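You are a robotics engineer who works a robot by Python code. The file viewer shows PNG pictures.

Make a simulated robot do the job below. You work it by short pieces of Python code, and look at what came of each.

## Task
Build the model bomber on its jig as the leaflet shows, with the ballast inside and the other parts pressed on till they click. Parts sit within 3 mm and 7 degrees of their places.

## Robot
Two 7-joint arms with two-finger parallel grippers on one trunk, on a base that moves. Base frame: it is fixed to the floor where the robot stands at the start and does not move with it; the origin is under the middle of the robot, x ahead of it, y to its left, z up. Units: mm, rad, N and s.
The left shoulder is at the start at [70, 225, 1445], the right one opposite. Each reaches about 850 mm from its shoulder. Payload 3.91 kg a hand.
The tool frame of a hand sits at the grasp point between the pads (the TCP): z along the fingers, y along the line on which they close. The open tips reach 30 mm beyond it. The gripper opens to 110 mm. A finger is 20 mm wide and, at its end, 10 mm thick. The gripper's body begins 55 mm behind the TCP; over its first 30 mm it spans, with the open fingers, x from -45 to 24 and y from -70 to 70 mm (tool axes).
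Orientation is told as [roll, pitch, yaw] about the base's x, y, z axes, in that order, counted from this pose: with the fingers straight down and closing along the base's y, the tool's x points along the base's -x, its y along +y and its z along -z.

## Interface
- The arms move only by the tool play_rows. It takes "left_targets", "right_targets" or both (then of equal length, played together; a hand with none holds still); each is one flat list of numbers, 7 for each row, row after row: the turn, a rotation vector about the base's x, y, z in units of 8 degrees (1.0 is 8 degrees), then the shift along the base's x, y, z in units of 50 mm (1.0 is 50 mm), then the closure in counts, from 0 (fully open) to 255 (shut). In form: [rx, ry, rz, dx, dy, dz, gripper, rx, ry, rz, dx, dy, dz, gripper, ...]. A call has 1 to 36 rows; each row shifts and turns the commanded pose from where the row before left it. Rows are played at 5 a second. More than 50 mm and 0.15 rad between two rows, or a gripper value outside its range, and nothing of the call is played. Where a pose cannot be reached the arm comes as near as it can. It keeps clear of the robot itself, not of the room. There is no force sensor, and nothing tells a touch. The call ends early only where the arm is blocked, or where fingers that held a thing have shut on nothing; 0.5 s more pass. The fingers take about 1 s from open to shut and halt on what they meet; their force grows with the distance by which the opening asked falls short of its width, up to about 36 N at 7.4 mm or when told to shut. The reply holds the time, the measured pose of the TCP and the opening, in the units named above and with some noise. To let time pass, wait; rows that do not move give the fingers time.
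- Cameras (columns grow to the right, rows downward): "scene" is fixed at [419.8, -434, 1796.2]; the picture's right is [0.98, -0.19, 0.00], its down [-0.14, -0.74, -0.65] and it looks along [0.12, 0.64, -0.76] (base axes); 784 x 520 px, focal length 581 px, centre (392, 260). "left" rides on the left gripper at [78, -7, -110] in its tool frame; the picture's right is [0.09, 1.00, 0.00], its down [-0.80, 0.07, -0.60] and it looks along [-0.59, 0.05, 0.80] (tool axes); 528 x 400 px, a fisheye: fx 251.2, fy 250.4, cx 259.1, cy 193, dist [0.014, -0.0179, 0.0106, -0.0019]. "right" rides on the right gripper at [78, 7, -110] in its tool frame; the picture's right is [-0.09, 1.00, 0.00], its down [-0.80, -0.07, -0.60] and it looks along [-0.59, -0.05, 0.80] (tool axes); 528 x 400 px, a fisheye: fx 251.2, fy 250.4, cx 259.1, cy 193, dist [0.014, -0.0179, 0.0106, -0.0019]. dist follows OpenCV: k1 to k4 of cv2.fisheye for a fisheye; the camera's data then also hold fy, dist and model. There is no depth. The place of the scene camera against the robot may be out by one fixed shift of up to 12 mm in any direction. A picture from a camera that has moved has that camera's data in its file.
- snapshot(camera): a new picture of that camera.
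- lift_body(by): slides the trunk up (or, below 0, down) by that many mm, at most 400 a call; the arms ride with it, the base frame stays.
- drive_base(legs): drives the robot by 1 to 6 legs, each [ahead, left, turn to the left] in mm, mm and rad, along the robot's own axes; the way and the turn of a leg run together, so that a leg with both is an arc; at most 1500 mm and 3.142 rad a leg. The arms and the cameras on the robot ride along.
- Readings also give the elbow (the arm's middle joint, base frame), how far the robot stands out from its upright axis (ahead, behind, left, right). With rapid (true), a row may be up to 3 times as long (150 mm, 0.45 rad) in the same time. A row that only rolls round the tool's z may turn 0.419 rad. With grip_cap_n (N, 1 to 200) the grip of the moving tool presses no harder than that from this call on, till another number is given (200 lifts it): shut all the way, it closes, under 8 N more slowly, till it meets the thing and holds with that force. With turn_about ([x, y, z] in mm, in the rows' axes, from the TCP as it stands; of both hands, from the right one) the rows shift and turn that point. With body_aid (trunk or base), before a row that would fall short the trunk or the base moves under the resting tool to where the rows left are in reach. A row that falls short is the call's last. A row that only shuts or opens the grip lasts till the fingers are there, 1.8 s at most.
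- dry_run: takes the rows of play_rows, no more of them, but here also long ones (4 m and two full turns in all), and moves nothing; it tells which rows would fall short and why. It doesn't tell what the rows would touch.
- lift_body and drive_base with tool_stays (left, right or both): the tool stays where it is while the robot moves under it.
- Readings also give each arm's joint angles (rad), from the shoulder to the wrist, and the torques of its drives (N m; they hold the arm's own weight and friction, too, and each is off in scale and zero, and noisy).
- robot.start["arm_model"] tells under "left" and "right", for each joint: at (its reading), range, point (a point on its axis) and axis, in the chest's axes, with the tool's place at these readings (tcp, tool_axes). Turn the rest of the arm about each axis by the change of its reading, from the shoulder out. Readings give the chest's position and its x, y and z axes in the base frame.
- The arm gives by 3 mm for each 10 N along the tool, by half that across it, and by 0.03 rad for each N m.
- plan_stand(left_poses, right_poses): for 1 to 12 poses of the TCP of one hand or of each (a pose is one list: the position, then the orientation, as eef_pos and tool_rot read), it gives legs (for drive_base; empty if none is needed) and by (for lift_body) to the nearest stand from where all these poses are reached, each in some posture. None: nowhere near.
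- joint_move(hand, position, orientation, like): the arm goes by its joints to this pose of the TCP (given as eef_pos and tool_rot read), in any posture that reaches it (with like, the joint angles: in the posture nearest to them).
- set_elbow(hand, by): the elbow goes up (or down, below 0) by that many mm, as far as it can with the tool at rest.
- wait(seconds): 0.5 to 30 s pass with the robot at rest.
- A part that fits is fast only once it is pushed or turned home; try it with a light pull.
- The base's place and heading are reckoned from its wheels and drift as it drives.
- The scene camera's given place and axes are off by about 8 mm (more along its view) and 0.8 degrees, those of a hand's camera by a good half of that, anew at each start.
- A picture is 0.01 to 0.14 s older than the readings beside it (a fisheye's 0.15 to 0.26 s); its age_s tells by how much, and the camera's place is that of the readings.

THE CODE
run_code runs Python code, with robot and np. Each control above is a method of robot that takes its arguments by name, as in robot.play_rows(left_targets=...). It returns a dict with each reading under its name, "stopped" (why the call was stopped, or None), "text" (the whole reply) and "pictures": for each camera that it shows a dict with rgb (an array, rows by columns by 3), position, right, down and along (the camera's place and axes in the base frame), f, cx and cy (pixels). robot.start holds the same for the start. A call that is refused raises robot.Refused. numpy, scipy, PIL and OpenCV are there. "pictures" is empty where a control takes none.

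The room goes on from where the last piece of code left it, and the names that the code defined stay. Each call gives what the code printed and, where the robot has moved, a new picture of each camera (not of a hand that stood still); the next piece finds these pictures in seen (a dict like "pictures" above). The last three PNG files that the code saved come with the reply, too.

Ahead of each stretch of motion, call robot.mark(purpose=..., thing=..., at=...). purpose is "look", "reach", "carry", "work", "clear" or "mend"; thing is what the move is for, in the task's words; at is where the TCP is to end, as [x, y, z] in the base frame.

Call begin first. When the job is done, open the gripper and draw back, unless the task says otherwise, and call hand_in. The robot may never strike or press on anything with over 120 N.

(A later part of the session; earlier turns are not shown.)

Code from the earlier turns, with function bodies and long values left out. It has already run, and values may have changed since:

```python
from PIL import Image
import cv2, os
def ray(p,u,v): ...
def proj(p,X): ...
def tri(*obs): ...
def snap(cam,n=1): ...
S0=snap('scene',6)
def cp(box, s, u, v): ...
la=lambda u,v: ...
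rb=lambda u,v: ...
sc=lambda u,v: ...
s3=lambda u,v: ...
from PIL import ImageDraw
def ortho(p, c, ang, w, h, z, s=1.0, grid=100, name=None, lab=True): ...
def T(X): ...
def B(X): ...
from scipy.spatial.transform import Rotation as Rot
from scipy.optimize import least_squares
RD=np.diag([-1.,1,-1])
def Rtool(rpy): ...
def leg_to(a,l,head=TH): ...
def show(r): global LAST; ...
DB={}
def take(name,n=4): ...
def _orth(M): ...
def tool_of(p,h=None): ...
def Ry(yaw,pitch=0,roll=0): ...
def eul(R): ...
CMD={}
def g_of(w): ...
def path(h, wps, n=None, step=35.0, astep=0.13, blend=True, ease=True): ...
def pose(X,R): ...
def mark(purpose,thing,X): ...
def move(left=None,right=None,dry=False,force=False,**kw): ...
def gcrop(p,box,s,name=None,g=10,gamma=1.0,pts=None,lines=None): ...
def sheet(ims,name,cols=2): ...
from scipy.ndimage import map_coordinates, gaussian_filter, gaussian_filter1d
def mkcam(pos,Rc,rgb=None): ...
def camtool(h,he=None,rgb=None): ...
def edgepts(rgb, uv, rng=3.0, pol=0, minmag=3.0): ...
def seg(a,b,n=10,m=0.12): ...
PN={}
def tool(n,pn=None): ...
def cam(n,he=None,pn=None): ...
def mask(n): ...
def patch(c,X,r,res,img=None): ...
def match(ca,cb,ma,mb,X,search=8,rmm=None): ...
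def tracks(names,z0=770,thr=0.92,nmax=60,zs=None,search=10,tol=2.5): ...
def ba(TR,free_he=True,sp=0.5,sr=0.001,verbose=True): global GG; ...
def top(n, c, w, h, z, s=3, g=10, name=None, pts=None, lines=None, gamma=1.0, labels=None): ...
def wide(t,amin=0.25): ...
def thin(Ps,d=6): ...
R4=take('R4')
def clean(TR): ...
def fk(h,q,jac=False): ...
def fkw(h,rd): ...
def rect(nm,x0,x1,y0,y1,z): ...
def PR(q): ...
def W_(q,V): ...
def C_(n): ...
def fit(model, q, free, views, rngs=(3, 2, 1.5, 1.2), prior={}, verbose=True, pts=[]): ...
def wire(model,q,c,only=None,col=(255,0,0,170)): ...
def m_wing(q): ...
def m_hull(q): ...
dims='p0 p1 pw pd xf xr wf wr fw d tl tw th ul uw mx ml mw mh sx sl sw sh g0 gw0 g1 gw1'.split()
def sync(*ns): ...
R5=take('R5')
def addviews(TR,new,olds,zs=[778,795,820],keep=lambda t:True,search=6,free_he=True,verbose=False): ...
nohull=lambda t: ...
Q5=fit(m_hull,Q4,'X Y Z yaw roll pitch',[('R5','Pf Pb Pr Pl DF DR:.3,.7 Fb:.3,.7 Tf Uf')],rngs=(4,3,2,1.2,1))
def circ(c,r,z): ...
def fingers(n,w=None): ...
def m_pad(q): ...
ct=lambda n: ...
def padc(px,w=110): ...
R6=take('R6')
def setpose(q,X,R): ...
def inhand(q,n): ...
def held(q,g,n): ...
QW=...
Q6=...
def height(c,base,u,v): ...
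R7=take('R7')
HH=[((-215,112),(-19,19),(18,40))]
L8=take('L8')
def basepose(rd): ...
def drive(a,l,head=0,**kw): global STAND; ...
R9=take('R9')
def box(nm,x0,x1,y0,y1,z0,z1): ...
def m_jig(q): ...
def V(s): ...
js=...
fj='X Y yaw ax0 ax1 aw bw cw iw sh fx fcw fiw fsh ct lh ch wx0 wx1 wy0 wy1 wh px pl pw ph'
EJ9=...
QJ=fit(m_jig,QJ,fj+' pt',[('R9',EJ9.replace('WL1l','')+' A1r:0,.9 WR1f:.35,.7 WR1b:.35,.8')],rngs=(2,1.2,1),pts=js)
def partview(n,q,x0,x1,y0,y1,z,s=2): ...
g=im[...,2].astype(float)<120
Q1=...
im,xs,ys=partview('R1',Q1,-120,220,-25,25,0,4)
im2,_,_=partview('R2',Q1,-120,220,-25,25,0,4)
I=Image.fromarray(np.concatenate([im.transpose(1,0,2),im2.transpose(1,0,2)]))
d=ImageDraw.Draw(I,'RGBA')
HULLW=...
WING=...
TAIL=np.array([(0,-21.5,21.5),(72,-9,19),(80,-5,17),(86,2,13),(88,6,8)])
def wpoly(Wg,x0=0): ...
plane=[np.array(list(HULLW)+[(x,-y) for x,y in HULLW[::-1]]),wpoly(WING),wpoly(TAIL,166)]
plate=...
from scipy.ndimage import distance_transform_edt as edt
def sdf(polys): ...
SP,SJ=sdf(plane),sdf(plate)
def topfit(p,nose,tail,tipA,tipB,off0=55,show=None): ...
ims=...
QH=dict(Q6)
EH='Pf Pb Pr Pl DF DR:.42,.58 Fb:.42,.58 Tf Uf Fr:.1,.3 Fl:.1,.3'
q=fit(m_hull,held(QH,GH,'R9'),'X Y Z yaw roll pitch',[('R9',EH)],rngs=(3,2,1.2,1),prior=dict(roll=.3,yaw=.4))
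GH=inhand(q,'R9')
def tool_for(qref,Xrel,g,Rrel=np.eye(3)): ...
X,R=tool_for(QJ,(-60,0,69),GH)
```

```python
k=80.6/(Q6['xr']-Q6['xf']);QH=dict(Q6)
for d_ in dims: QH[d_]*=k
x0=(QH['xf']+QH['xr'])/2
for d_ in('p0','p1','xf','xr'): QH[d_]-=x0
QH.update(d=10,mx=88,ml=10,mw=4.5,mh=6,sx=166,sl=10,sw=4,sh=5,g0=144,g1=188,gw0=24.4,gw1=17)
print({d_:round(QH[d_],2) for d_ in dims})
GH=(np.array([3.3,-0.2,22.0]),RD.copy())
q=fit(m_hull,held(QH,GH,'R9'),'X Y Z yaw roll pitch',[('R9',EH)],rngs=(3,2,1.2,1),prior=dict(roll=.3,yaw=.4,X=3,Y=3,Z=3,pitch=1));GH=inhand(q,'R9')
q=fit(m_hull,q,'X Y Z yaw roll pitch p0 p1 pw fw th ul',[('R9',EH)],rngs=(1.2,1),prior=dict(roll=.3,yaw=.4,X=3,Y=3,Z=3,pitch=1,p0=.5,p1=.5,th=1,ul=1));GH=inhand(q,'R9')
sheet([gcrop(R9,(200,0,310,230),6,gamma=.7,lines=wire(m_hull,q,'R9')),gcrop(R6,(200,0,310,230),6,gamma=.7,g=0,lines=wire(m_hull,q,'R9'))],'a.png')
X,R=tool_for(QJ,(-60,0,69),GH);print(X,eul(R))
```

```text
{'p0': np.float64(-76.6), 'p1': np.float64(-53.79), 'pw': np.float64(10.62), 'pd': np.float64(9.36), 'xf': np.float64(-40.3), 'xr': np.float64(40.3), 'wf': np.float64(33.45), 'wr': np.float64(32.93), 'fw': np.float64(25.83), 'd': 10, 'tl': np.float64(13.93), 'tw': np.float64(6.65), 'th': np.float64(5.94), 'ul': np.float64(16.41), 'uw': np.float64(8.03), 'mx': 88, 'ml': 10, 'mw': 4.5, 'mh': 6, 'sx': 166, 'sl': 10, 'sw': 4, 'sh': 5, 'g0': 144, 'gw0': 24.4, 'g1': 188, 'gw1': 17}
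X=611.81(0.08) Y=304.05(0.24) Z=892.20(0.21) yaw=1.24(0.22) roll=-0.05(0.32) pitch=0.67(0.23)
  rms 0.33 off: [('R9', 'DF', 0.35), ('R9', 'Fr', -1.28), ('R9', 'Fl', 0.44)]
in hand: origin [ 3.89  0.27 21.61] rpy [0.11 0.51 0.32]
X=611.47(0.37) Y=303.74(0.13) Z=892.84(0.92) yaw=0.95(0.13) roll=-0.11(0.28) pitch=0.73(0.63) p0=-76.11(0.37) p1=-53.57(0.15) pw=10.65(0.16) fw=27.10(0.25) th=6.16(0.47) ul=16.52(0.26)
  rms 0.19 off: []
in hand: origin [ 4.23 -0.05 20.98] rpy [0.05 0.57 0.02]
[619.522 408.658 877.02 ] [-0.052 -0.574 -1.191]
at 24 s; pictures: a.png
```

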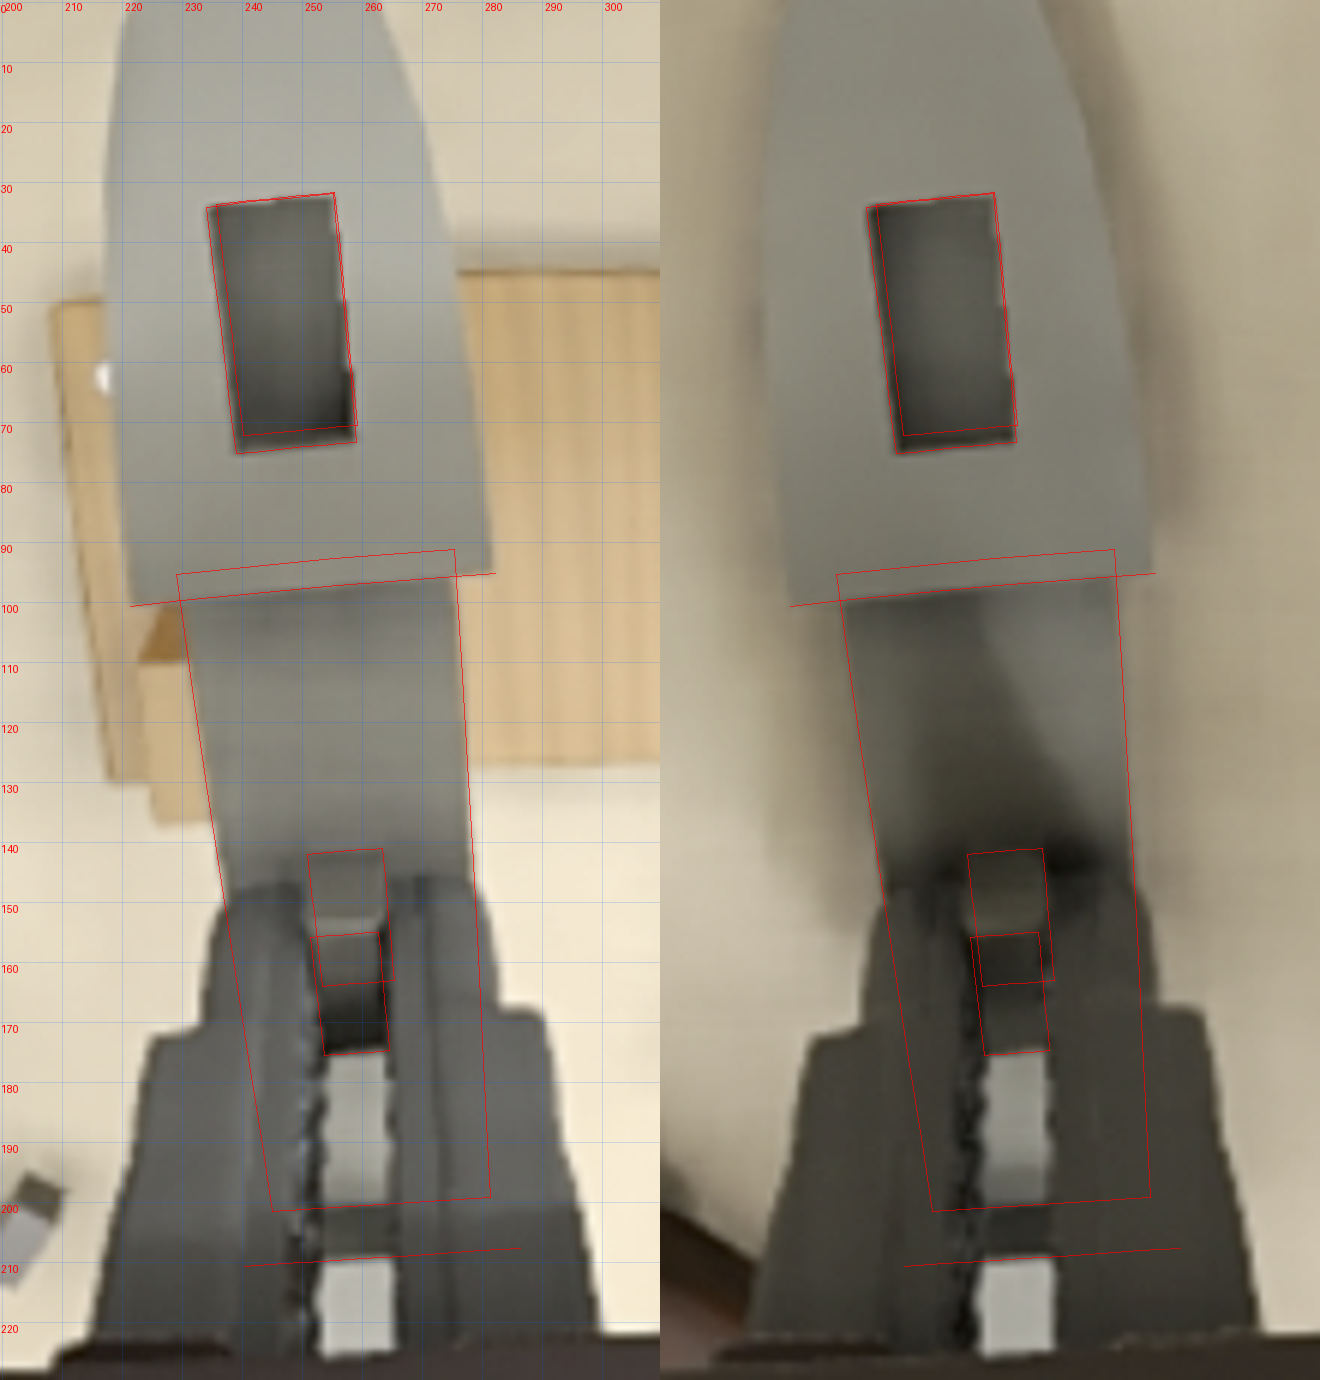

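```python
QH.update({k:q[k] for k in('pw','fw','th')},p0=-76.3,p1=-53.65)
q=fit(m_hull,setpose(QH,held(QH,GH,'R9')['X']*np.array([1,0,0])+[0,q['Y'],q['Z']],tool('R9')[1]@RD@Rot.from_euler('y',.15,degrees=True).as_matrix()),'X Y Z yaw',[('R9',EH)],rngs=(1.5,1));GH=inhand(q,'R9')
X,R=tool_for(QJ,(-60,0,69),GH)
mark('carry','lower fuselage half',tool_for(QJ,(-60,0,46),GH)[0])
move(right=[([X[0],X[1]-15,898],R,None),(X,R,None)])
R10=take('R10');R10['held']=HH
gcrop(R10,(50,0,460,240),3.7,'a.png',gamma=.8,lines=wire(m_jig,QJ,'R10'),g=20)
```

```text
X=611.67(0.06) Y=303.71(0.10) Z=892.45(0.17) yaw=0.97(0.11)
  rms 0.21 off: [('R9', 'Fb', 0.5)]
in hand: origin [ 4.04 -0.07 21.37] rpy [-0.    0.15  0.04]
5 rows: right hand would fall short: row 5 (row 5: the arm would meet the robot's body; short by 15.0 mm and 0.0 rad; another posture of the arm reaches the last pose; with body_aid the robot looks for a place from which the rows are in reach)
Traceback (most recent call last):
  File "code39", line 6, in <module>
    move(right=[([X[0],X[1]-15,898],R,None),(X,R,None)])
    ~~~~^^^^^^^^^^^^^^^^^^^^^^^^^^^^^^^^^^^^^^^^^^^^^^^^
  File "code12", line 10, in move
    if 'short' in d['text'] and 'would fall short' in d['text'] and not d['text'].lower().startswith('no') and not force: raise RuntimeError('dry run fails')
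                                                                                                                          ^^^^^^^^^^^^^^^^^^^^^^^^^^^^^^^^^^^
RuntimeError: dry run fails
at 24 s; pictures: scene
```

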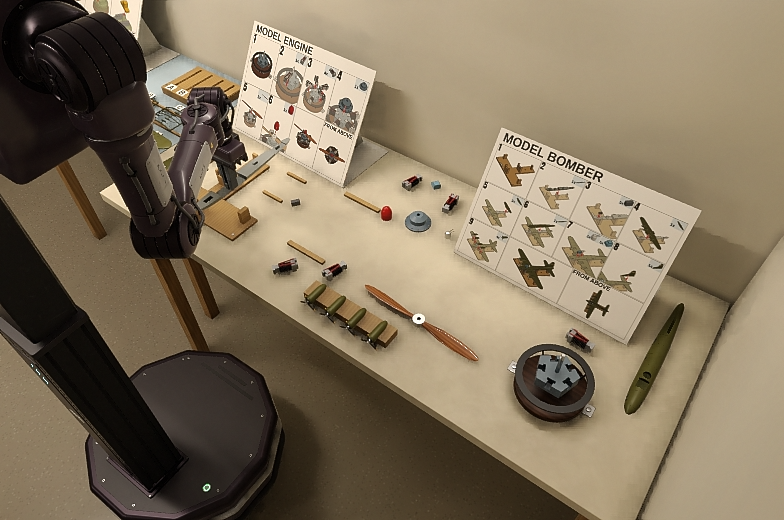

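```python
drive(262,312,12.4)
R10=take('R10');R10['held']=HH
X,R=tool_for(QJ,(-60,0,69),GH)
move(right=[([X[0],X[1]-3,895],R,None),(X,R,None),(X+[0,0,-26],R,None),(X+[0,0,0],R,None),(X+[60,0,-20],R,None)],dry=True)
gcrop(R10,(50,0,460,240),3.7,'a.png',gamma=.8,lines=wire(m_jig,QJ,'R10'),g=20)
```

```text
t 25.9 stopped None
left [539.414 824.793 912.6  ] [ -0.057   0.057 101.457] w 79.4 q [-0.003, 0.03, 0.496, 1.613, 0.511, -1.63, 0.553] tau [6.33, 5.52, -0.44, 9.23, 0.08, -0.19, -0.08] elb [ 292.018  570.519 1106.9  ]
right [624.21  380.044 914.2  ] [-0.172  0.115 12.706] w 6.8 q [-0.035, 0.023, -0.614, 1.67, -0.052, -1.63, 0.656] tau [4.59, -4.61, 1.3, 10.89, 0.11, -0.07, -0.03] elb [ 380.633  113.021 1103.2  ]
base [260.505 313.36 ] 12.075835671098272 chest z 1404.0 [437.0, 265.0, 496.0, 289.0]
[]
7 rows: every row is in reach
at 26 s; pictures: scene, right, left, a.png
```

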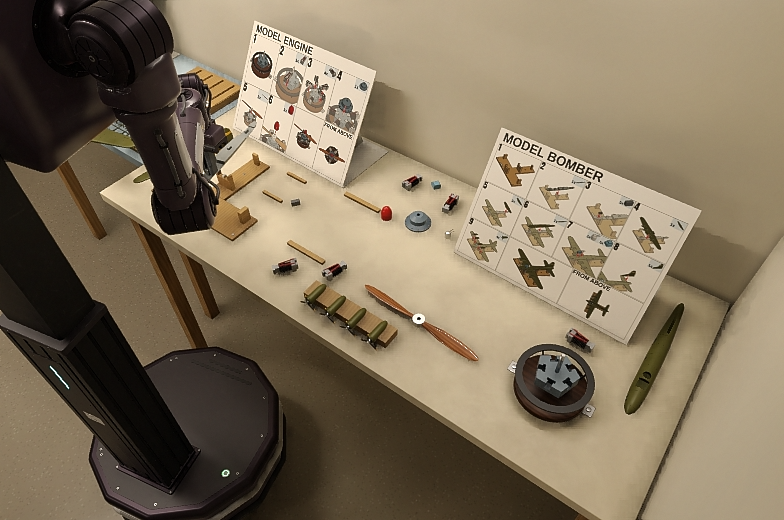

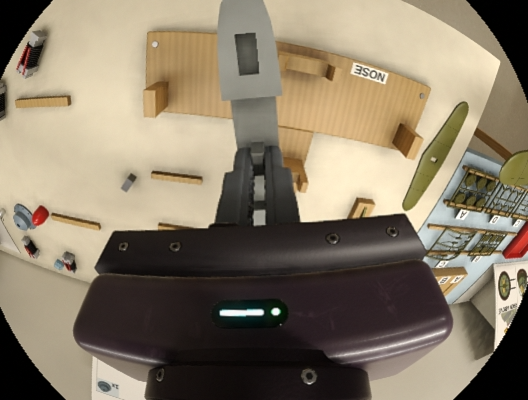

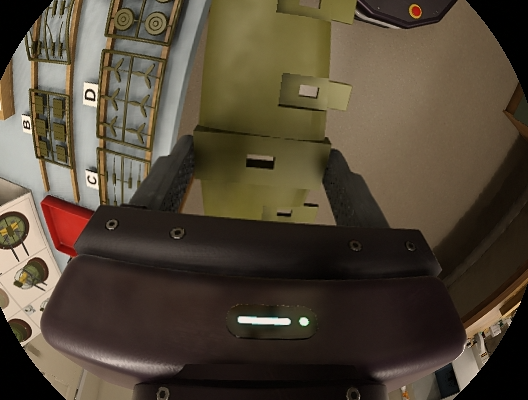

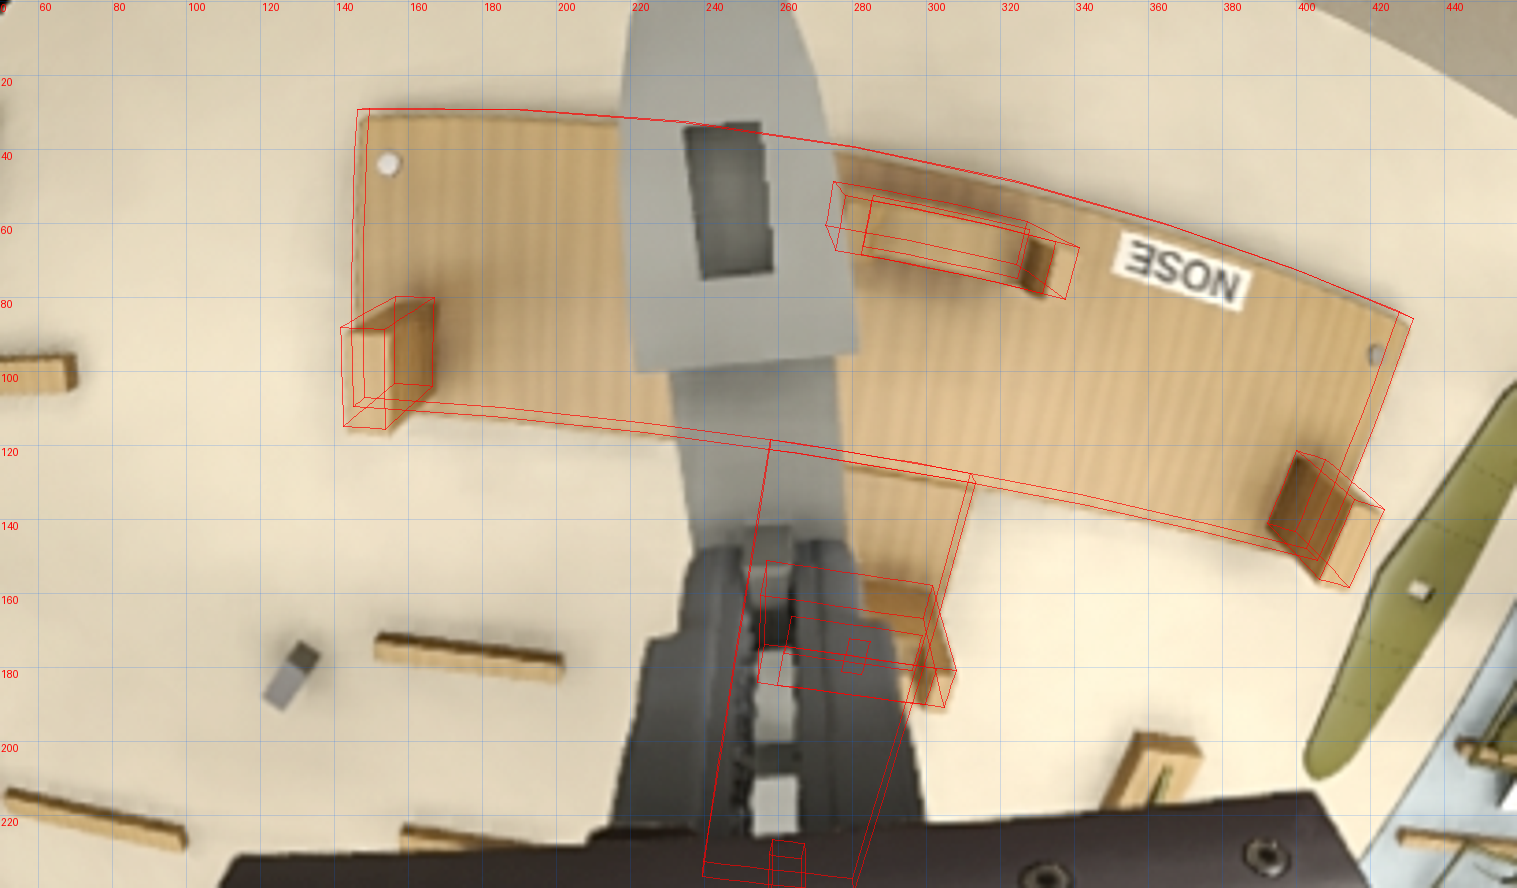

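```python
QJ9=dict(QJ)
EJ10='A1f:0,.2 A1f:.45,1 A1b:.1,.27 A1b:.62,.88 A1r:0,.6 A1l:0,.5 WR0l WR1l WR1f WR0f WRvbl WL0r WL1r WLvbr WL1f Fsl Fvbl:.7,1 M0f:.65,1 B1l:0,.2'
QJ=fit(m_jig,QJ,'X Y Z yaw roll pitch',[('R10',EJ10)],rngs=(2.5,1.5,1),prior=dict(roll=.15,pitch=.15))
QJ.update(roll=0,pitch=0)
sync('R10')
X,R=tool_for(QJ,(-60,0,67),GH)
mark('carry','lower fuselage half',tool_for(QJ,(-60,0,46),GH)[0])
move(right=[([X[0],X[1]-3,893],R,None),(X,R,None)],step=20,astep=.1)
R11=take('R11');R11['held']=HH
gcrop(R11,(50,0,460,240),3.7,'a.png',gamma=.8,lines=wire(m_jig,QJ,'R11'),g=20)
```

```text
X=677.31(0.06) Y=407.99(0.07) Z=785.97(0.17) yaw=-1.28(0.03) roll=-0.06(0.07) pitch=0.05(0.10)
  rms 0.30 off: [('R10', 'A1r', -0.52), ('R10', 'Fvbl', -0.43)]
sync right [ 1.36 -0.4   0.65] [-0.04 -0.04  0.14]
5 rows: every row is in reach
right t=27.2 cmd [621.3 409.3 874.4] [ 0.   -0.15 -1.33] | read [620.7 410.2 873.5] w 6.8
   q [0.024, -0.017, -0.705, 1.48, 0.086, -1.504, 0.853] tau [5.51, -5.88, 0.71, 11.08, 0.08, -0.07, 0.01] elb [ 396.  128. 1105.] trunk 40.0
EXTRA ["right joints allow a turn about the tool's z of: [1.571, -6.283]"]
at 27 s; pictures: scene, right, a.png
```

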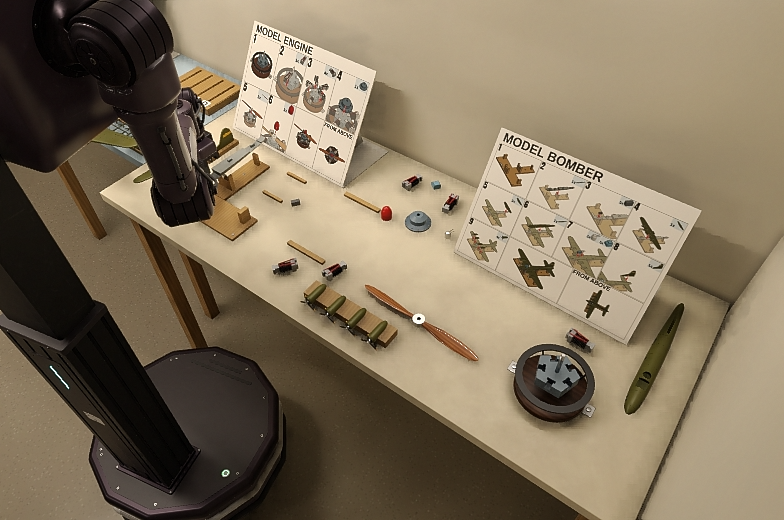

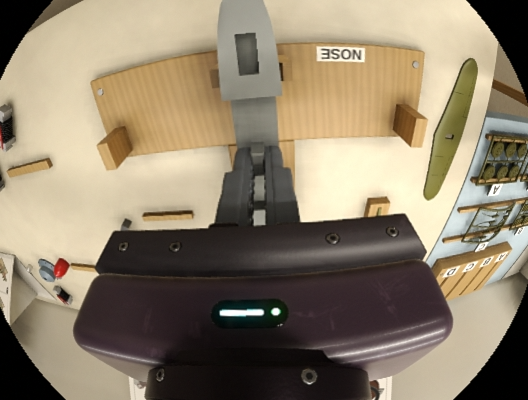

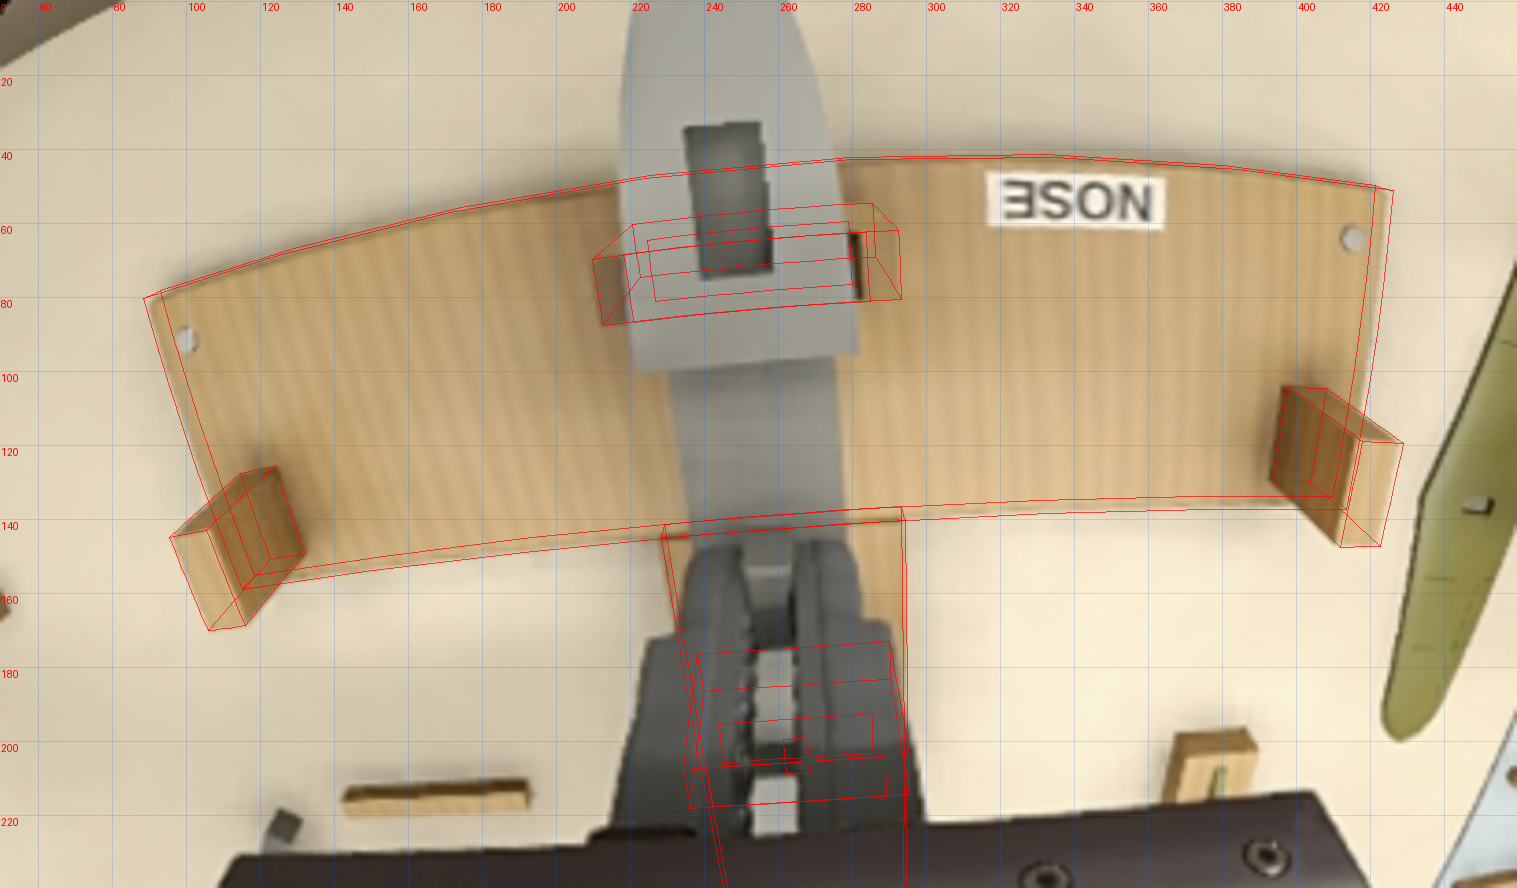

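```python
def anchor(n,qfit,qref):
    # change picture n's pose correction so that the fitted thing lies at qref
    X,R=tool(n);Xf,Rf=PR(qfit);Xr,Rr=PR(qref);D=Rr@Rf.T;X2=Xr+D@(X-Xf);R2_=D@R;X0,R0_=DB[n]['tool']
    PN[n]=np.r_[X2-X0,Rot.from_matrix(R2_@R0_.T).as_rotvec()]
def locate(n,edges,rngs=(2.5,1.5,1),verbose=True,model=None,qref=None,tilt=.1):
    qref=qref or QJ;model=model or m_jig
    X0,R0_=tool(n,np.zeros(6));X,R=tool(n);Xr,Rr=PR(qref);D=R0_@R.T;q=setpose(qref,X0+D@(Xr-X),D@Rr);PN[n]=np.zeros(6)
    q.update(roll=qref['roll'],pitch=qref['pitch'])
    q=fit(model,q,'X Y Z yaw roll pitch',[(n,edges)],rngs=rngs,prior=dict(roll=tilt,pitch=tilt),verbose=verbose);anchor(n,q,qref)
def rel(q,qref=None):
    Xr,Rr=PR(qref or QJ);X,R=PR(q);return (Rr.T@(X-Xr)).round(2),Rot.from_matrix(Rr.T@R).as_euler('xyz',degrees=True).round(2)
EJ11='A1f:0,.38 A1f:.62,1 A1b:.1,.38 A1b:.62,.88 A1r:0,.6 A1l:0,.6 WR0l WR1l WR1f WR0f WRvbl WR1r WR1b WL0r WL1r WLvbr WL1f WL1l WL1b WL0f Fsl F1r F1f:0,.1 F1b:0,.1 B1l:0,.15'
EJ9b=EJ9.replace('WL1l','').replace('A0r:0,.9','')+' A1r:0,.9 WR1f:.35,.7 WR1b:.35,.8'
VJ=[('R9',EJ9b),('R10',EJ10+' WL1l WL1b WR1r WR1b'),('R11',EJ11)]
anchor('R9',QJ9,QJ)
for it in range(5):
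    for n,e in VJ: locate(n,e,verbose=it==4)
    QJ=fit(m_jig,QJ,'ax0 ax1 aw bw cw iw sh fcw fiw fsh ct lh ch wx0 wx1 wy0 wy1 wh px pl pw ph',VJ,rngs=(1.5,1),verbose=it==4,pts=js)
for n,e in VJ: locate(n,e,verbose=False);print(n,PN[n][:3],np.degrees(PN[n][3:]))
print('hull rel jig',rel(held(QH,GH,'R11')))
```

```text
X=675.45(0.07) Y=407.52(0.08) Z=786.76(0.15) yaw=-1.17(0.03) roll=-0.17(0.05) pitch=0.06(0.07)
  rms 0.23 off: []
X=677.21(0.06) Y=407.81(0.06) Z=786.40(0.13) yaw=-1.20(0.03) roll=0.04(0.06) pitch=0.02(0.08)
  rms 0.19 off: [('R10', 'Fvbl', -0.4)]
X=677.51(0.05) Y=407.53(0.05) Z=784.44(0.11) yaw=-1.15(0.02) roll=0.03(0.04) pitch=0.02(0.07)
  rms 0.20 off: [('R11', 'B1l', 0.4)]
ax0=-125.74(0.06) ax1=-40.39(0.07) aw=299.37(0.14) bw=59.27(0.14) cw=49.96(0.19) iw=36.01(0.40) sh=30.34(0.25) fcw=50.41(0.13) fiw=36.86(0.22) fsh=29.14(0.32) ct=12.04(0.09) lh=46.09(0.16) ch=1.14(0.19) wx0=-73.91(0.06) wx1=-48.16(0.07) wy0=124.58(0.07) wy1=136.51(0.12) wh=36.27(0.12) px=-0.83(0.20) pl=10.59(0.27) pw=5.52(0.23) ph=37.90(0.23)
  rms 0.21 off: [('R10', 'Fvbl', -0.37)]
  pts [[-0.1, -0.3], [-0.4, -0.5], [-0.1, -0.4], [-0.3, 0.8], [0.3, 0.2], [-0.1, -0.1], [0.1, 0.0], [-0.2, 0.1], [-0.1, 0.1], [-0.4, -0.2], [-0.3, 0.1], [-1.1, 0.0], [0.6, 0.2], [0.0, 0.1], [-0.6, -0.1], [-0.2, 0.0], [-0.8, -0.2], [-0.1, 0.7], [0.1, 0.0], [-0.1, -0.0], [0.1, 0.1], [-0.2, -0.0], [0.4, 0.2], [-0.1, 0.2], [-0.2, 0.1], [-0.8, -0.1], [-0.0, 0.4], [0.0, 0.2], [0.4, 0.2], [0.3, 0.1], [0.7, -0.6], [0.1, -0.6], [0.9, -0.1]]
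R9 [ 1.532  0.22  -1.168] [ 0.17  -0.06  -0.116]
R10 [ 0.056  0.346 -0.441] [-0.044 -0.012 -0.076]
R11 [-0.209  0.622  1.502] [-0.027 -0.018 -0.124]
hull rel jig (array([-60.1 ,   0.25,  67.17]), array([-0.19, -0.25, -0.03]))
at 27 s; pictures: none, as the robot has not moved
```

```python
def jvec(v): return PR(QJ)[1]@np.array(v,float)
def shift(h,v,g=None,step=8,R=None,**kw):
    return move(**{h:[(CMD[h][0]+jvec(v),R,g)]},step=step,**kw)
def hullcheck(n):
    p=take(n);p['held']=HH;locate(n,EJ11,rngs=(3,2,1))
    q=fit(m_hull,held(QH,GH,n),'X Y Z yaw pitch',[(n,EH)],rngs=(2,1.2,1),prior=dict(X=2,Y=2,Z=2,yaw=.5,pitch=2));inhand(q,n)
    print('hull rel jig',rel(q),'rigid',rel(held(QH,GH,n)),'tool-CMD',(tool(n)[0]-CMD['right'][0]).round(2))
shift('right',[0,-0.2,-17])
hullcheck('R12')
```

```text
4 rows: every row is in reach
right t=28.4 cmd [621.3 409.1 857.4] [ 0.   -0.15 -1.33] | read [621.4 408.3 856.1] w 6.8
   q [0.028, -0.028, -0.696, 1.424, 0.082, -1.459, 0.85] tau [6.01, -6.09, 1.39, 11.46, 0.26, 0.24, 0.02] elb [ 396.  130. 1105.] trunk 40.0
EXTRA ["right joints allow a turn about the tool's z of: [1.222, -6.283]"]
X=676.59(0.05) Y=407.07(0.05) Z=782.58(0.11) yaw=-1.23(0.02) roll=0.06(0.04) pitch=0.33(0.08)
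  rms 0.22 off: [('R12', 'Fsl', -0.55)]
X=617.22(0.07) Y=409.65(0.10) Z=837.40(0.18) yaw=-1.41(0.10) pitch=-0.05(0.21)
  rms 0.21 off: []
in hand: origin [ 4.08 -0.07 21.32] rpy [-0.    0.56 -0.06]
hull rel jig (array([-60.12,   0.33,  51.43]), array([-0.24, -0.05, -0.13])) rigid (array([-60.08,   0.32,  51.38]), array([-0.24, -0.46, -0.03])) tool-CMD [-0.23  0.61  1.41]
at 28 s; pictures: scene, right
```

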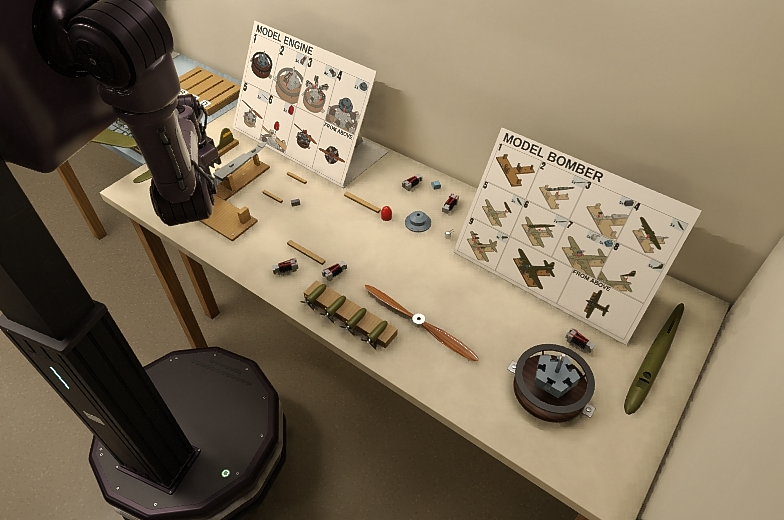

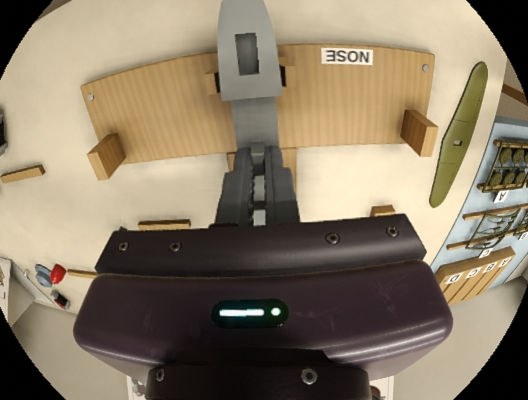

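```python
for n in('R9','R10','R11','R12'):
    rd=DB[n]['read'];print(n,'FK',fkw('right',rd)[0],'cam',DB[n]['tool'][0],'vis',tool(n)[0],'read',T(rd['right_eef_pos']),DB[n]['age_s'],rd['chest position'][2])
for i in range(3):
    p=robot.snapshot(camera='right')['pictures']['right'];print(p['age_s'],p['position'],np.abs(p['rgb'].astype(float)-R12['rgb']).mean())
print(seen['right']['age_s'],np.abs(seen['right']['rgb'].astype(float)-R12['rgb']).mean())
```

```text
R9 FK [616.292 304.337 914.909] cam [615.763 303.912 913.808] vis [617.295 304.132 912.64 ] read [616.728 304.872 914.   ] 0.215 1404.7
R10 FK [623.365 380.497 914.189] cam [624.842 379.588 914.456] vis [624.897 379.934 914.015] read [624.21  380.044 914.2  ] 0.206 1404.0
R11 FK [620.09  409.783 872.754] cam [621.341 409.014 873.04 ] vis [621.132 409.636 874.541] read [620.662 410.207 873.5  ] 0.216 1404.0
R12 FK [620.647 409.86  856.655] cam [620.779 408.667 855.695] vis [621.077 409.719 858.758] read [621.361 408.32  856.1  ] 0.236 1404.7
Traceback (most recent call last):
  File "code44", line 5, in <module>
    p=robot.snapshot(camera='right')['pictures']['right'];print(p['age_s'],p['position'],np.abs(p['rgb'].astype(float)-R12['rgb']).mean())
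                                                                                                                       ^^^
NameError: name 'R12' is not defined
at 28 s; pictures: none, as the robot has not moved
```

```python
r=robot.wait(seconds=0.5);show(r)
hullcheck('R13')
n='R13';rd=DB[n]['read'];print(n,'FK',fkw('right',rd)[0],'cam',DB[n]['tool'][0],'vis',tool(n)[0],'read',T(rd['right_eef_pos']))
```

```text
t 28.9 stopped None
left [539.451 823.662 913.1  ] [ -0.057   0.    101.457] w 79.4 q [-0.003, 0.03, 0.494, 1.614, 0.511, -1.63, 0.555] tau [6.62, 5.02, -0.15, 8.73, -0.03, -0.08, -0.1] elb [ 294.576  565.934 1108.1  ]
right [621.357 408.462 856.3  ] [-0.115 -0.286 -1.274] w 6.8 q [0.028, -0.028, -0.696, 1.424, 0.082, -1.459, 0.848] tau [6.51, -5.88, 0.79, 11.6, 0.25, 0.21, 0.05] elb [ 392.97   129.278 1106.2  ]
base [260.505 313.36 ] 12.075835671098272 chest z 1404.8 [437.0, 265.0, 495.0, 288.0]
X=676.65(0.05) Y=407.33(0.05) Z=786.48(0.10) yaw=-1.31(0.02) roll=0.11(0.03) pitch=-0.04(0.06)
  rms 0.22 off: [('R13', 'Fsl', -0.88)]
X=617.48(0.07) Y=409.55(0.10) Z=834.09(0.18) yaw=-1.31(0.11) pitch=0.42(0.20)
  rms 0.23 off: [('R13', 'DR', -0.38)]
in hand: origin [ 4.09  0.   21.31] rpy [-0.    0.64 -0.01]
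hull rel jig (array([-59.86,   0.23,  48.12]), array([-0.21,  0.42, -0.03])) rigid (array([-59.81,   0.15,  48.06]), array([-0.21, -0.08,  0.02])) tool-CMD [ 0.17  0.43 -1.94]
R13 FK [620.647 409.86  856.655] cam [620.77  408.778 855.88 ] vis [621.485 409.536 855.414] read [621.357 408.462 856.3  ]
at 29 s; pictures: scene
```

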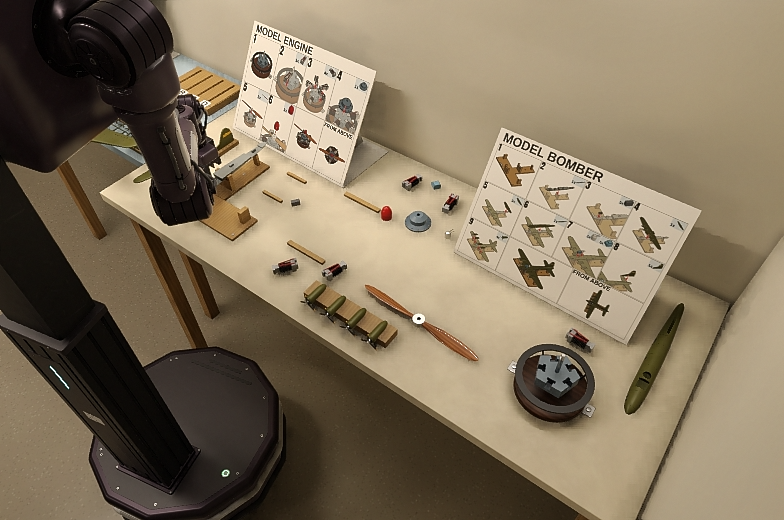

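```python
_path=path
SETTLE=[1]
def path(h,wps,n=None,step=35.,astep=0.13,**k):
    o=_path(h,wps,n,step,astep,**k)
    if n=='count': return o
    return o[0]+[[0.]*6+[o[0][-1][6]]]*SETTLE[0],o[1]
mark('work','lower fuselage half',tool_for(QJ,(-60,0,46),GH)[0])
shift('right',[0,0,-13],step=5)
hullcheck('R14')
```

```text
4 rows: every row is in reach
right t=29.9 cmd [621.3 409.1 844.4] [ 0.   -0.15 -1.33] | read [621.4 409.  855.9] w 6.8
   q [0.037, -0.038, -0.691, 1.405, 0.082, -1.456, 0.846] tau [3.4, -2.48, 0.6, 2.54, 0.18, 1.41, 0.07] elb [ 397.  136. 1106.] trunk 40.0
EXTRA ["right joints allow a turn about the tool's z of: [1.047, -6.283]"]
X=676.96(0.04) Y=408.20(0.04) Z=786.87(0.10) yaw=-1.24(0.02) roll=0.10(0.03) pitch=0.01(0.06)
  rms 0.19 off: [('R14', 'WR1b', -0.44)]
X=617.53(0.07) Y=410.06(0.10) Z=833.92(0.18) yaw=-1.45(0.11) pitch=0.39(0.19)
  rms 0.21 off: []
in hand: origin [ 4.09 -0.07 21.27] rpy [-0.    0.55 -0.06]
hull rel jig (array([-59.82,   0.74,  47.94]), array([-0.16,  0.39, -0.17])) rigid (array([-59.77,   0.74,  47.84]), array([-0.16, -0.01, -0.06])) tool-CMD [ 0.24  0.98 10.84]
at 30 s; pictures: scene
```

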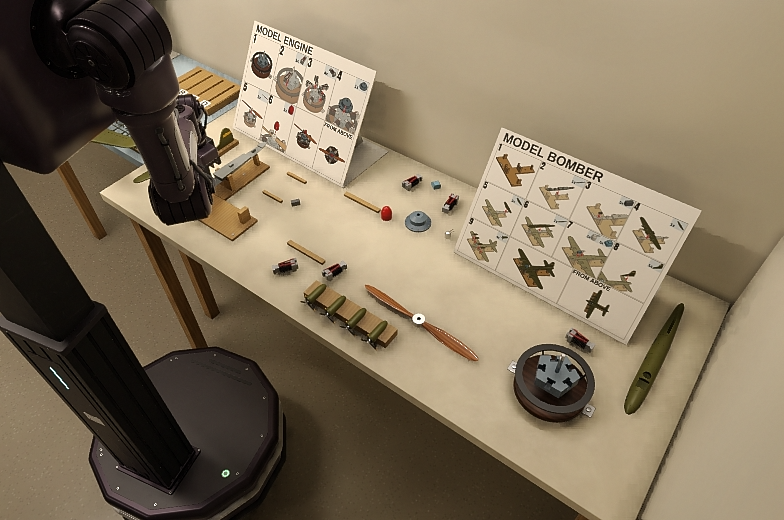

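```python
shift('right',[0,0.3,14.5],step=6)
hullcheck('R15')
```

```text
4 rows: every row is in reach
right t=31.1 cmd [621.3 409.4 858.9] [ 0.   -0.15 -1.33] | read [621.3 409.5 858.9] w 6.8
   q [0.028, -0.03, -0.696, 1.429, 0.086, -1.47, 0.848] tau [5.65, -6.29, 0.34, 11.48, 0.11, 0.24, -0.02] elb [ 396.  132. 1104.] trunk 40.0
EXTRA ["right joints allow a turn about the tool's z of: [1.222, -6.283]"]
X=675.15(0.05) Y=406.84(0.05) Z=787.07(0.10) yaw=-1.31(0.02) roll=0.13(0.03) pitch=-0.06(0.07)
  rms 0.21 off: []
X=617.52(0.07) Y=410.21(0.10) Z=835.15(0.18) yaw=-1.56(0.11) pitch=0.64(0.20)
  rms 0.21 off: []
in hand: origin [ 4.09 -0.02 21.25] rpy [-0.    0.6  -0.07]
hull rel jig (array([-59.83,   0.88,  49.18]), array([-0.29,  0.64, -0.28])) rigid (array([-59.79,   0.83,  49.06]), array([-0.29,  0.19, -0.17])) tool-CMD [ 0.31  0.82 -2.46]
at 31 s; pictures: scene
```

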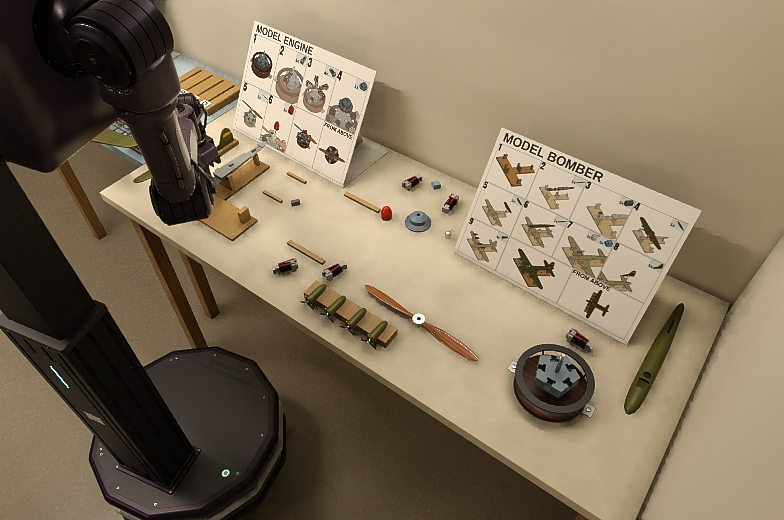

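```python
shift('right',[0,0,3],step=6)
hullcheck('R16')
```

```text
1 rows: every row is in reach
right t=31.7 cmd [621.3 409.4 861.9] [ 0.   -0.15 -1.33] | read [622.  410.2 862.6] w 6.8
   q [0.028, -0.028, -0.7, 1.442, 0.087, -1.477, 0.848] tau [5.18, -5.84, 0.14, 10.77, 0.1, 0.04, 0.0] elb [ 392.  132. 1105.] trunk 40.0
EXTRA ["right joints allow a turn about the tool's z of: [1.222, -6.283]"]
X=675.21(0.05) Y=407.99(0.05) Z=788.55(0.10) yaw=-1.17(0.02) roll=0.09(0.04) pitch=-0.01(0.06)
  rms 0.20 off: []
X=617.51(0.07) Y=410.06(0.10) Z=838.56(0.18) yaw=-1.58(0.11) pitch=0.47(0.20)
  rms 0.22 off: [('R16', 'DR', -0.39)]
in hand: origin [ 4.07 -0.07 21.36] rpy [-0.   0.6 -0.1]
hull rel jig (array([-59.84,   0.74,  52.59]), array([-0.2 ,  0.47, -0.3 ])) rigid (array([-59.81,   0.73,  52.58]), array([-0.2 ,  0.02, -0.15])) tool-CMD [ 0.21  0.69 -1.93]
at 32 s; pictures: scene, right
```

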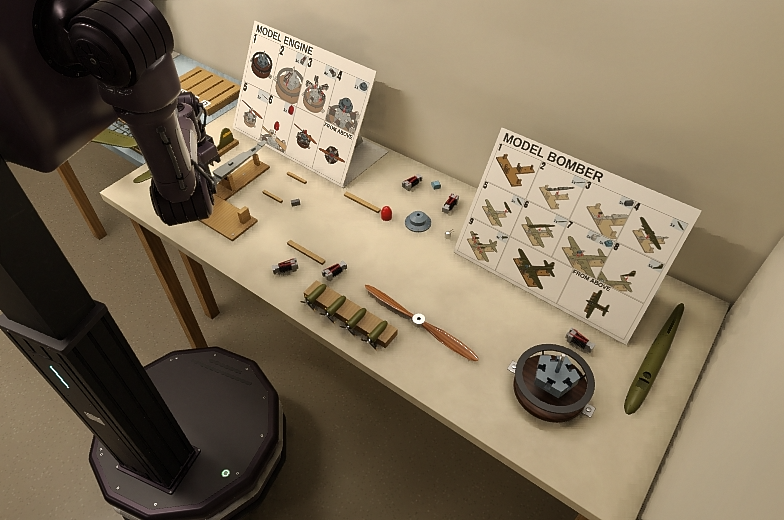

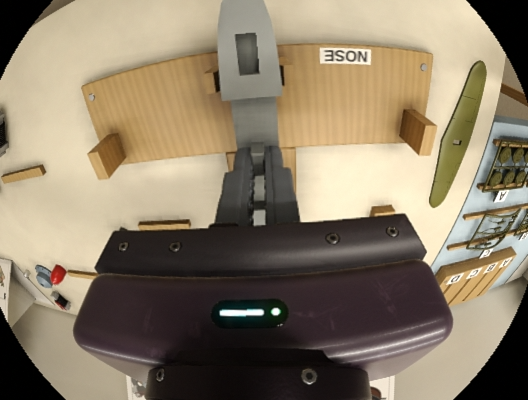

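```python
mark('work','lower fuselage half',tool_for(QJ,(-60,0,47.8),GH)[0])
X=CMD['right'][0].copy()
SETTLE[0]=0
move(right=[(X+jvec([0,-0.3,6]),None,None)],step=6,quiet=True)
SETTLE[0]=1
move(right=[(X+jvec([-0.3,-0.6,-6]),None,None),(X+jvec([-0.8,-1.2,-25]),None,None)],step=6)
hullcheck('R17')
```

```text
3 rows: every row is in reach
EXTRA ["right joints allow a turn about the tool's z of: [1.396, -6.283]"]
7 rows: every row is in reach
right t=34.3 cmd [620.5 408.2 836.9] [ 0.   -0.15 -1.33] | read [620.4 408.9 855.7] w 6.8
   q [0.038, -0.042, -0.688, 1.396, 0.086, -1.452, 0.84] tau [-0.78, -1.49, -0.4, -5.98, -0.21, 1.86, 0.01] elb [ 397.  134. 1109.] trunk 40.0
EXTRA ["right joints allow a turn about the tool's z of: [0.873, -6.283]"]
X=676.58(0.05) Y=406.92(0.05) Z=785.63(0.10) yaw=-1.25(0.02) roll=0.19(0.03) pitch=0.06(0.06)
  rms 0.20 off: []
X=617.59(0.07) Y=409.81(0.10) Z=833.65(0.18) yaw=-1.61(0.11) pitch=0.46(0.21)
  rms 0.24 off: [('R17', 'DR', -0.83)]
in hand: origin [ 4.08 -0.1  21.09] rpy [-0.    0.65 -0.16]
hull rel jig (array([-59.75,   0.49,  47.68]), array([-0.14,  0.46, -0.33])) rigid (array([-59.71,   0.52,  47.4 ]), array([-0.14, -0.04, -0.13])) tool-CMD [ 1.12  1.64 17.9 ]
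at 34 s; pictures: scene, right
```

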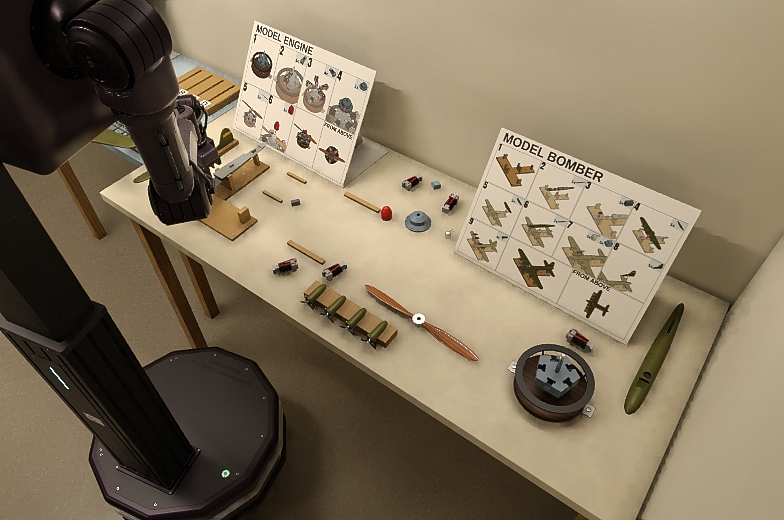

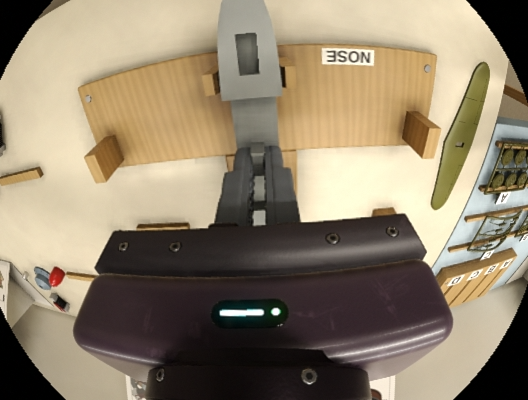

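```python
SETTLE[0]=2
move(right=[([621.3,409.2,860.0],None,None)],step=8)
hullcheck('R18')
```

```text
4 rows: every row is in reach
right t=35.6 cmd [621.3 409.2 860. ] [ 0.   -0.15 -1.33] | read [620.5 410.3 859.7] w 7.0
   q [0.026, -0.028, -0.698, 1.436, 0.093, -1.471, 0.843] tau [5.84, -6.09, 0.36, 10.28, 0.13, 0.05, 0.03] elb [ 392.  131. 1106.] trunk 40.0
EXTRA ["right joints allow a turn about the tool's z of: [1.222, -6.283]"]
X=675.64(0.05) Y=406.30(0.05) Z=786.27(0.10) yaw=-1.35(0.02) roll=0.05(0.04) pitch=-0.04(0.07)
  rms 0.20 off: [('R18', 'F1f', 0.38)]
X=617.39(0.07) Y=409.75(0.10) Z=838.60(0.18) yaw=-1.58(0.11) pitch=0.41(0.20)
  rms 0.22 off: [('R18', 'DR', -0.6)]
in hand: origin [ 4.13 -0.08 20.67] rpy [-0.    0.48 -0.23]
hull rel jig (array([-59.95,   0.42,  52.63]), array([-0.01,  0.41, -0.3 ])) rigid (array([-59.86,   0.43,  51.93]), array([-0.01,  0.08, -0.03])) tool-CMD [ 0.19  0.53 -0.73]
at 36 s; pictures: scene, right
```

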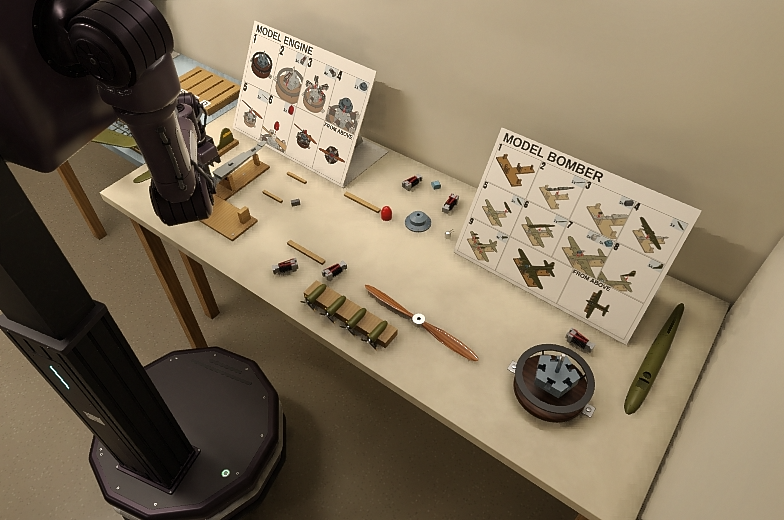

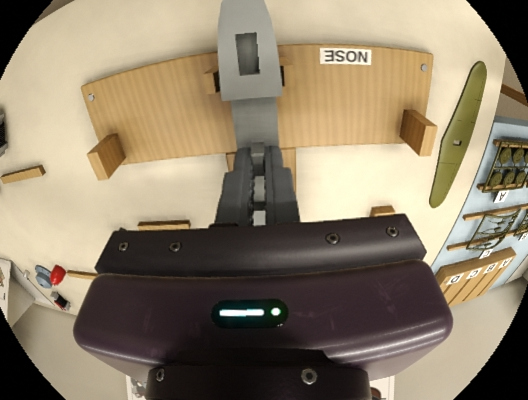

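```python
SETTLE[0]=1
move(right=[([620.8,408.6,839.0],None,None)],step=7)
SETTLE[0]=1
move(right=[([621.2,409.0,854.0],None,None)],step=8)
hullcheck('R19')
sheet([gcrop(R9,(185,185,220,220),20,g=5),gcrop(R10,(110,165,145,200),20,g=5),gcrop(R11,(110,200,145,235),20,g=5),gcrop(L8,(75,146,110,181),20,g=5)],'a.png')
```

```text
5 rows: every row is in reach
right t=36.9 cmd [620.8 408.6 839. ] [ 0.   -0.15 -1.33] | read [620.2 409.  855.2] w 7.0
   q [0.035, -0.04, -0.686, 1.4, 0.087, -1.452, 0.834] tau [0.31, -0.87, 0.04, -2.17, 0.1, 1.57, 0.13] elb [ 396.  133. 1107.] trunk 40.0
EXTRA ["right joints allow a turn about the tool's z of: [0.873, -6.283]"]
3 rows: every row is in reach
right t=38.0 cmd [621.2 409.  854. ] [ 0.   -0.15 -1.33] | read [620.5 409.7 855. ] w 7.0
   q [0.028, -0.031, -0.696, 1.417, 0.094, -1.457, 0.84] tau [5.12, -6.59, 1.09, 9.72, 0.04, 0.15, -0.07] elb [ 395.  133. 1106.] trunk 40.0
EXTRA ["right joints allow a turn about the tool's z of: [1.222, -6.283]"]
X=675.61(0.04) Y=407.32(0.04) Z=787.79(0.10) yaw=-1.24(0.02) roll=0.13(0.03) pitch=-0.02(0.06)
  rms 0.21 off: []
X=617.53(0.07) Y=410.27(0.10) Z=833.71(0.18) yaw=-1.63(0.11) pitch=0.19(0.22)
  rms 0.25 off: [('R19', 'DR', -0.6)]
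in hand: origin [ 4.12 -0.05 20.71] rpy [-0.    0.33 -0.16]
hull rel jig (array([-59.82,   0.94,  47.74]), array([-0.29,  0.19, -0.35])) rigid (array([-59.74,   0.92,  47.08]), array([-0.29,  0.01, -0.15])) tool-CMD [0.4  1.31 0.43]
at 38 s; pictures: scene, right, a.png
```

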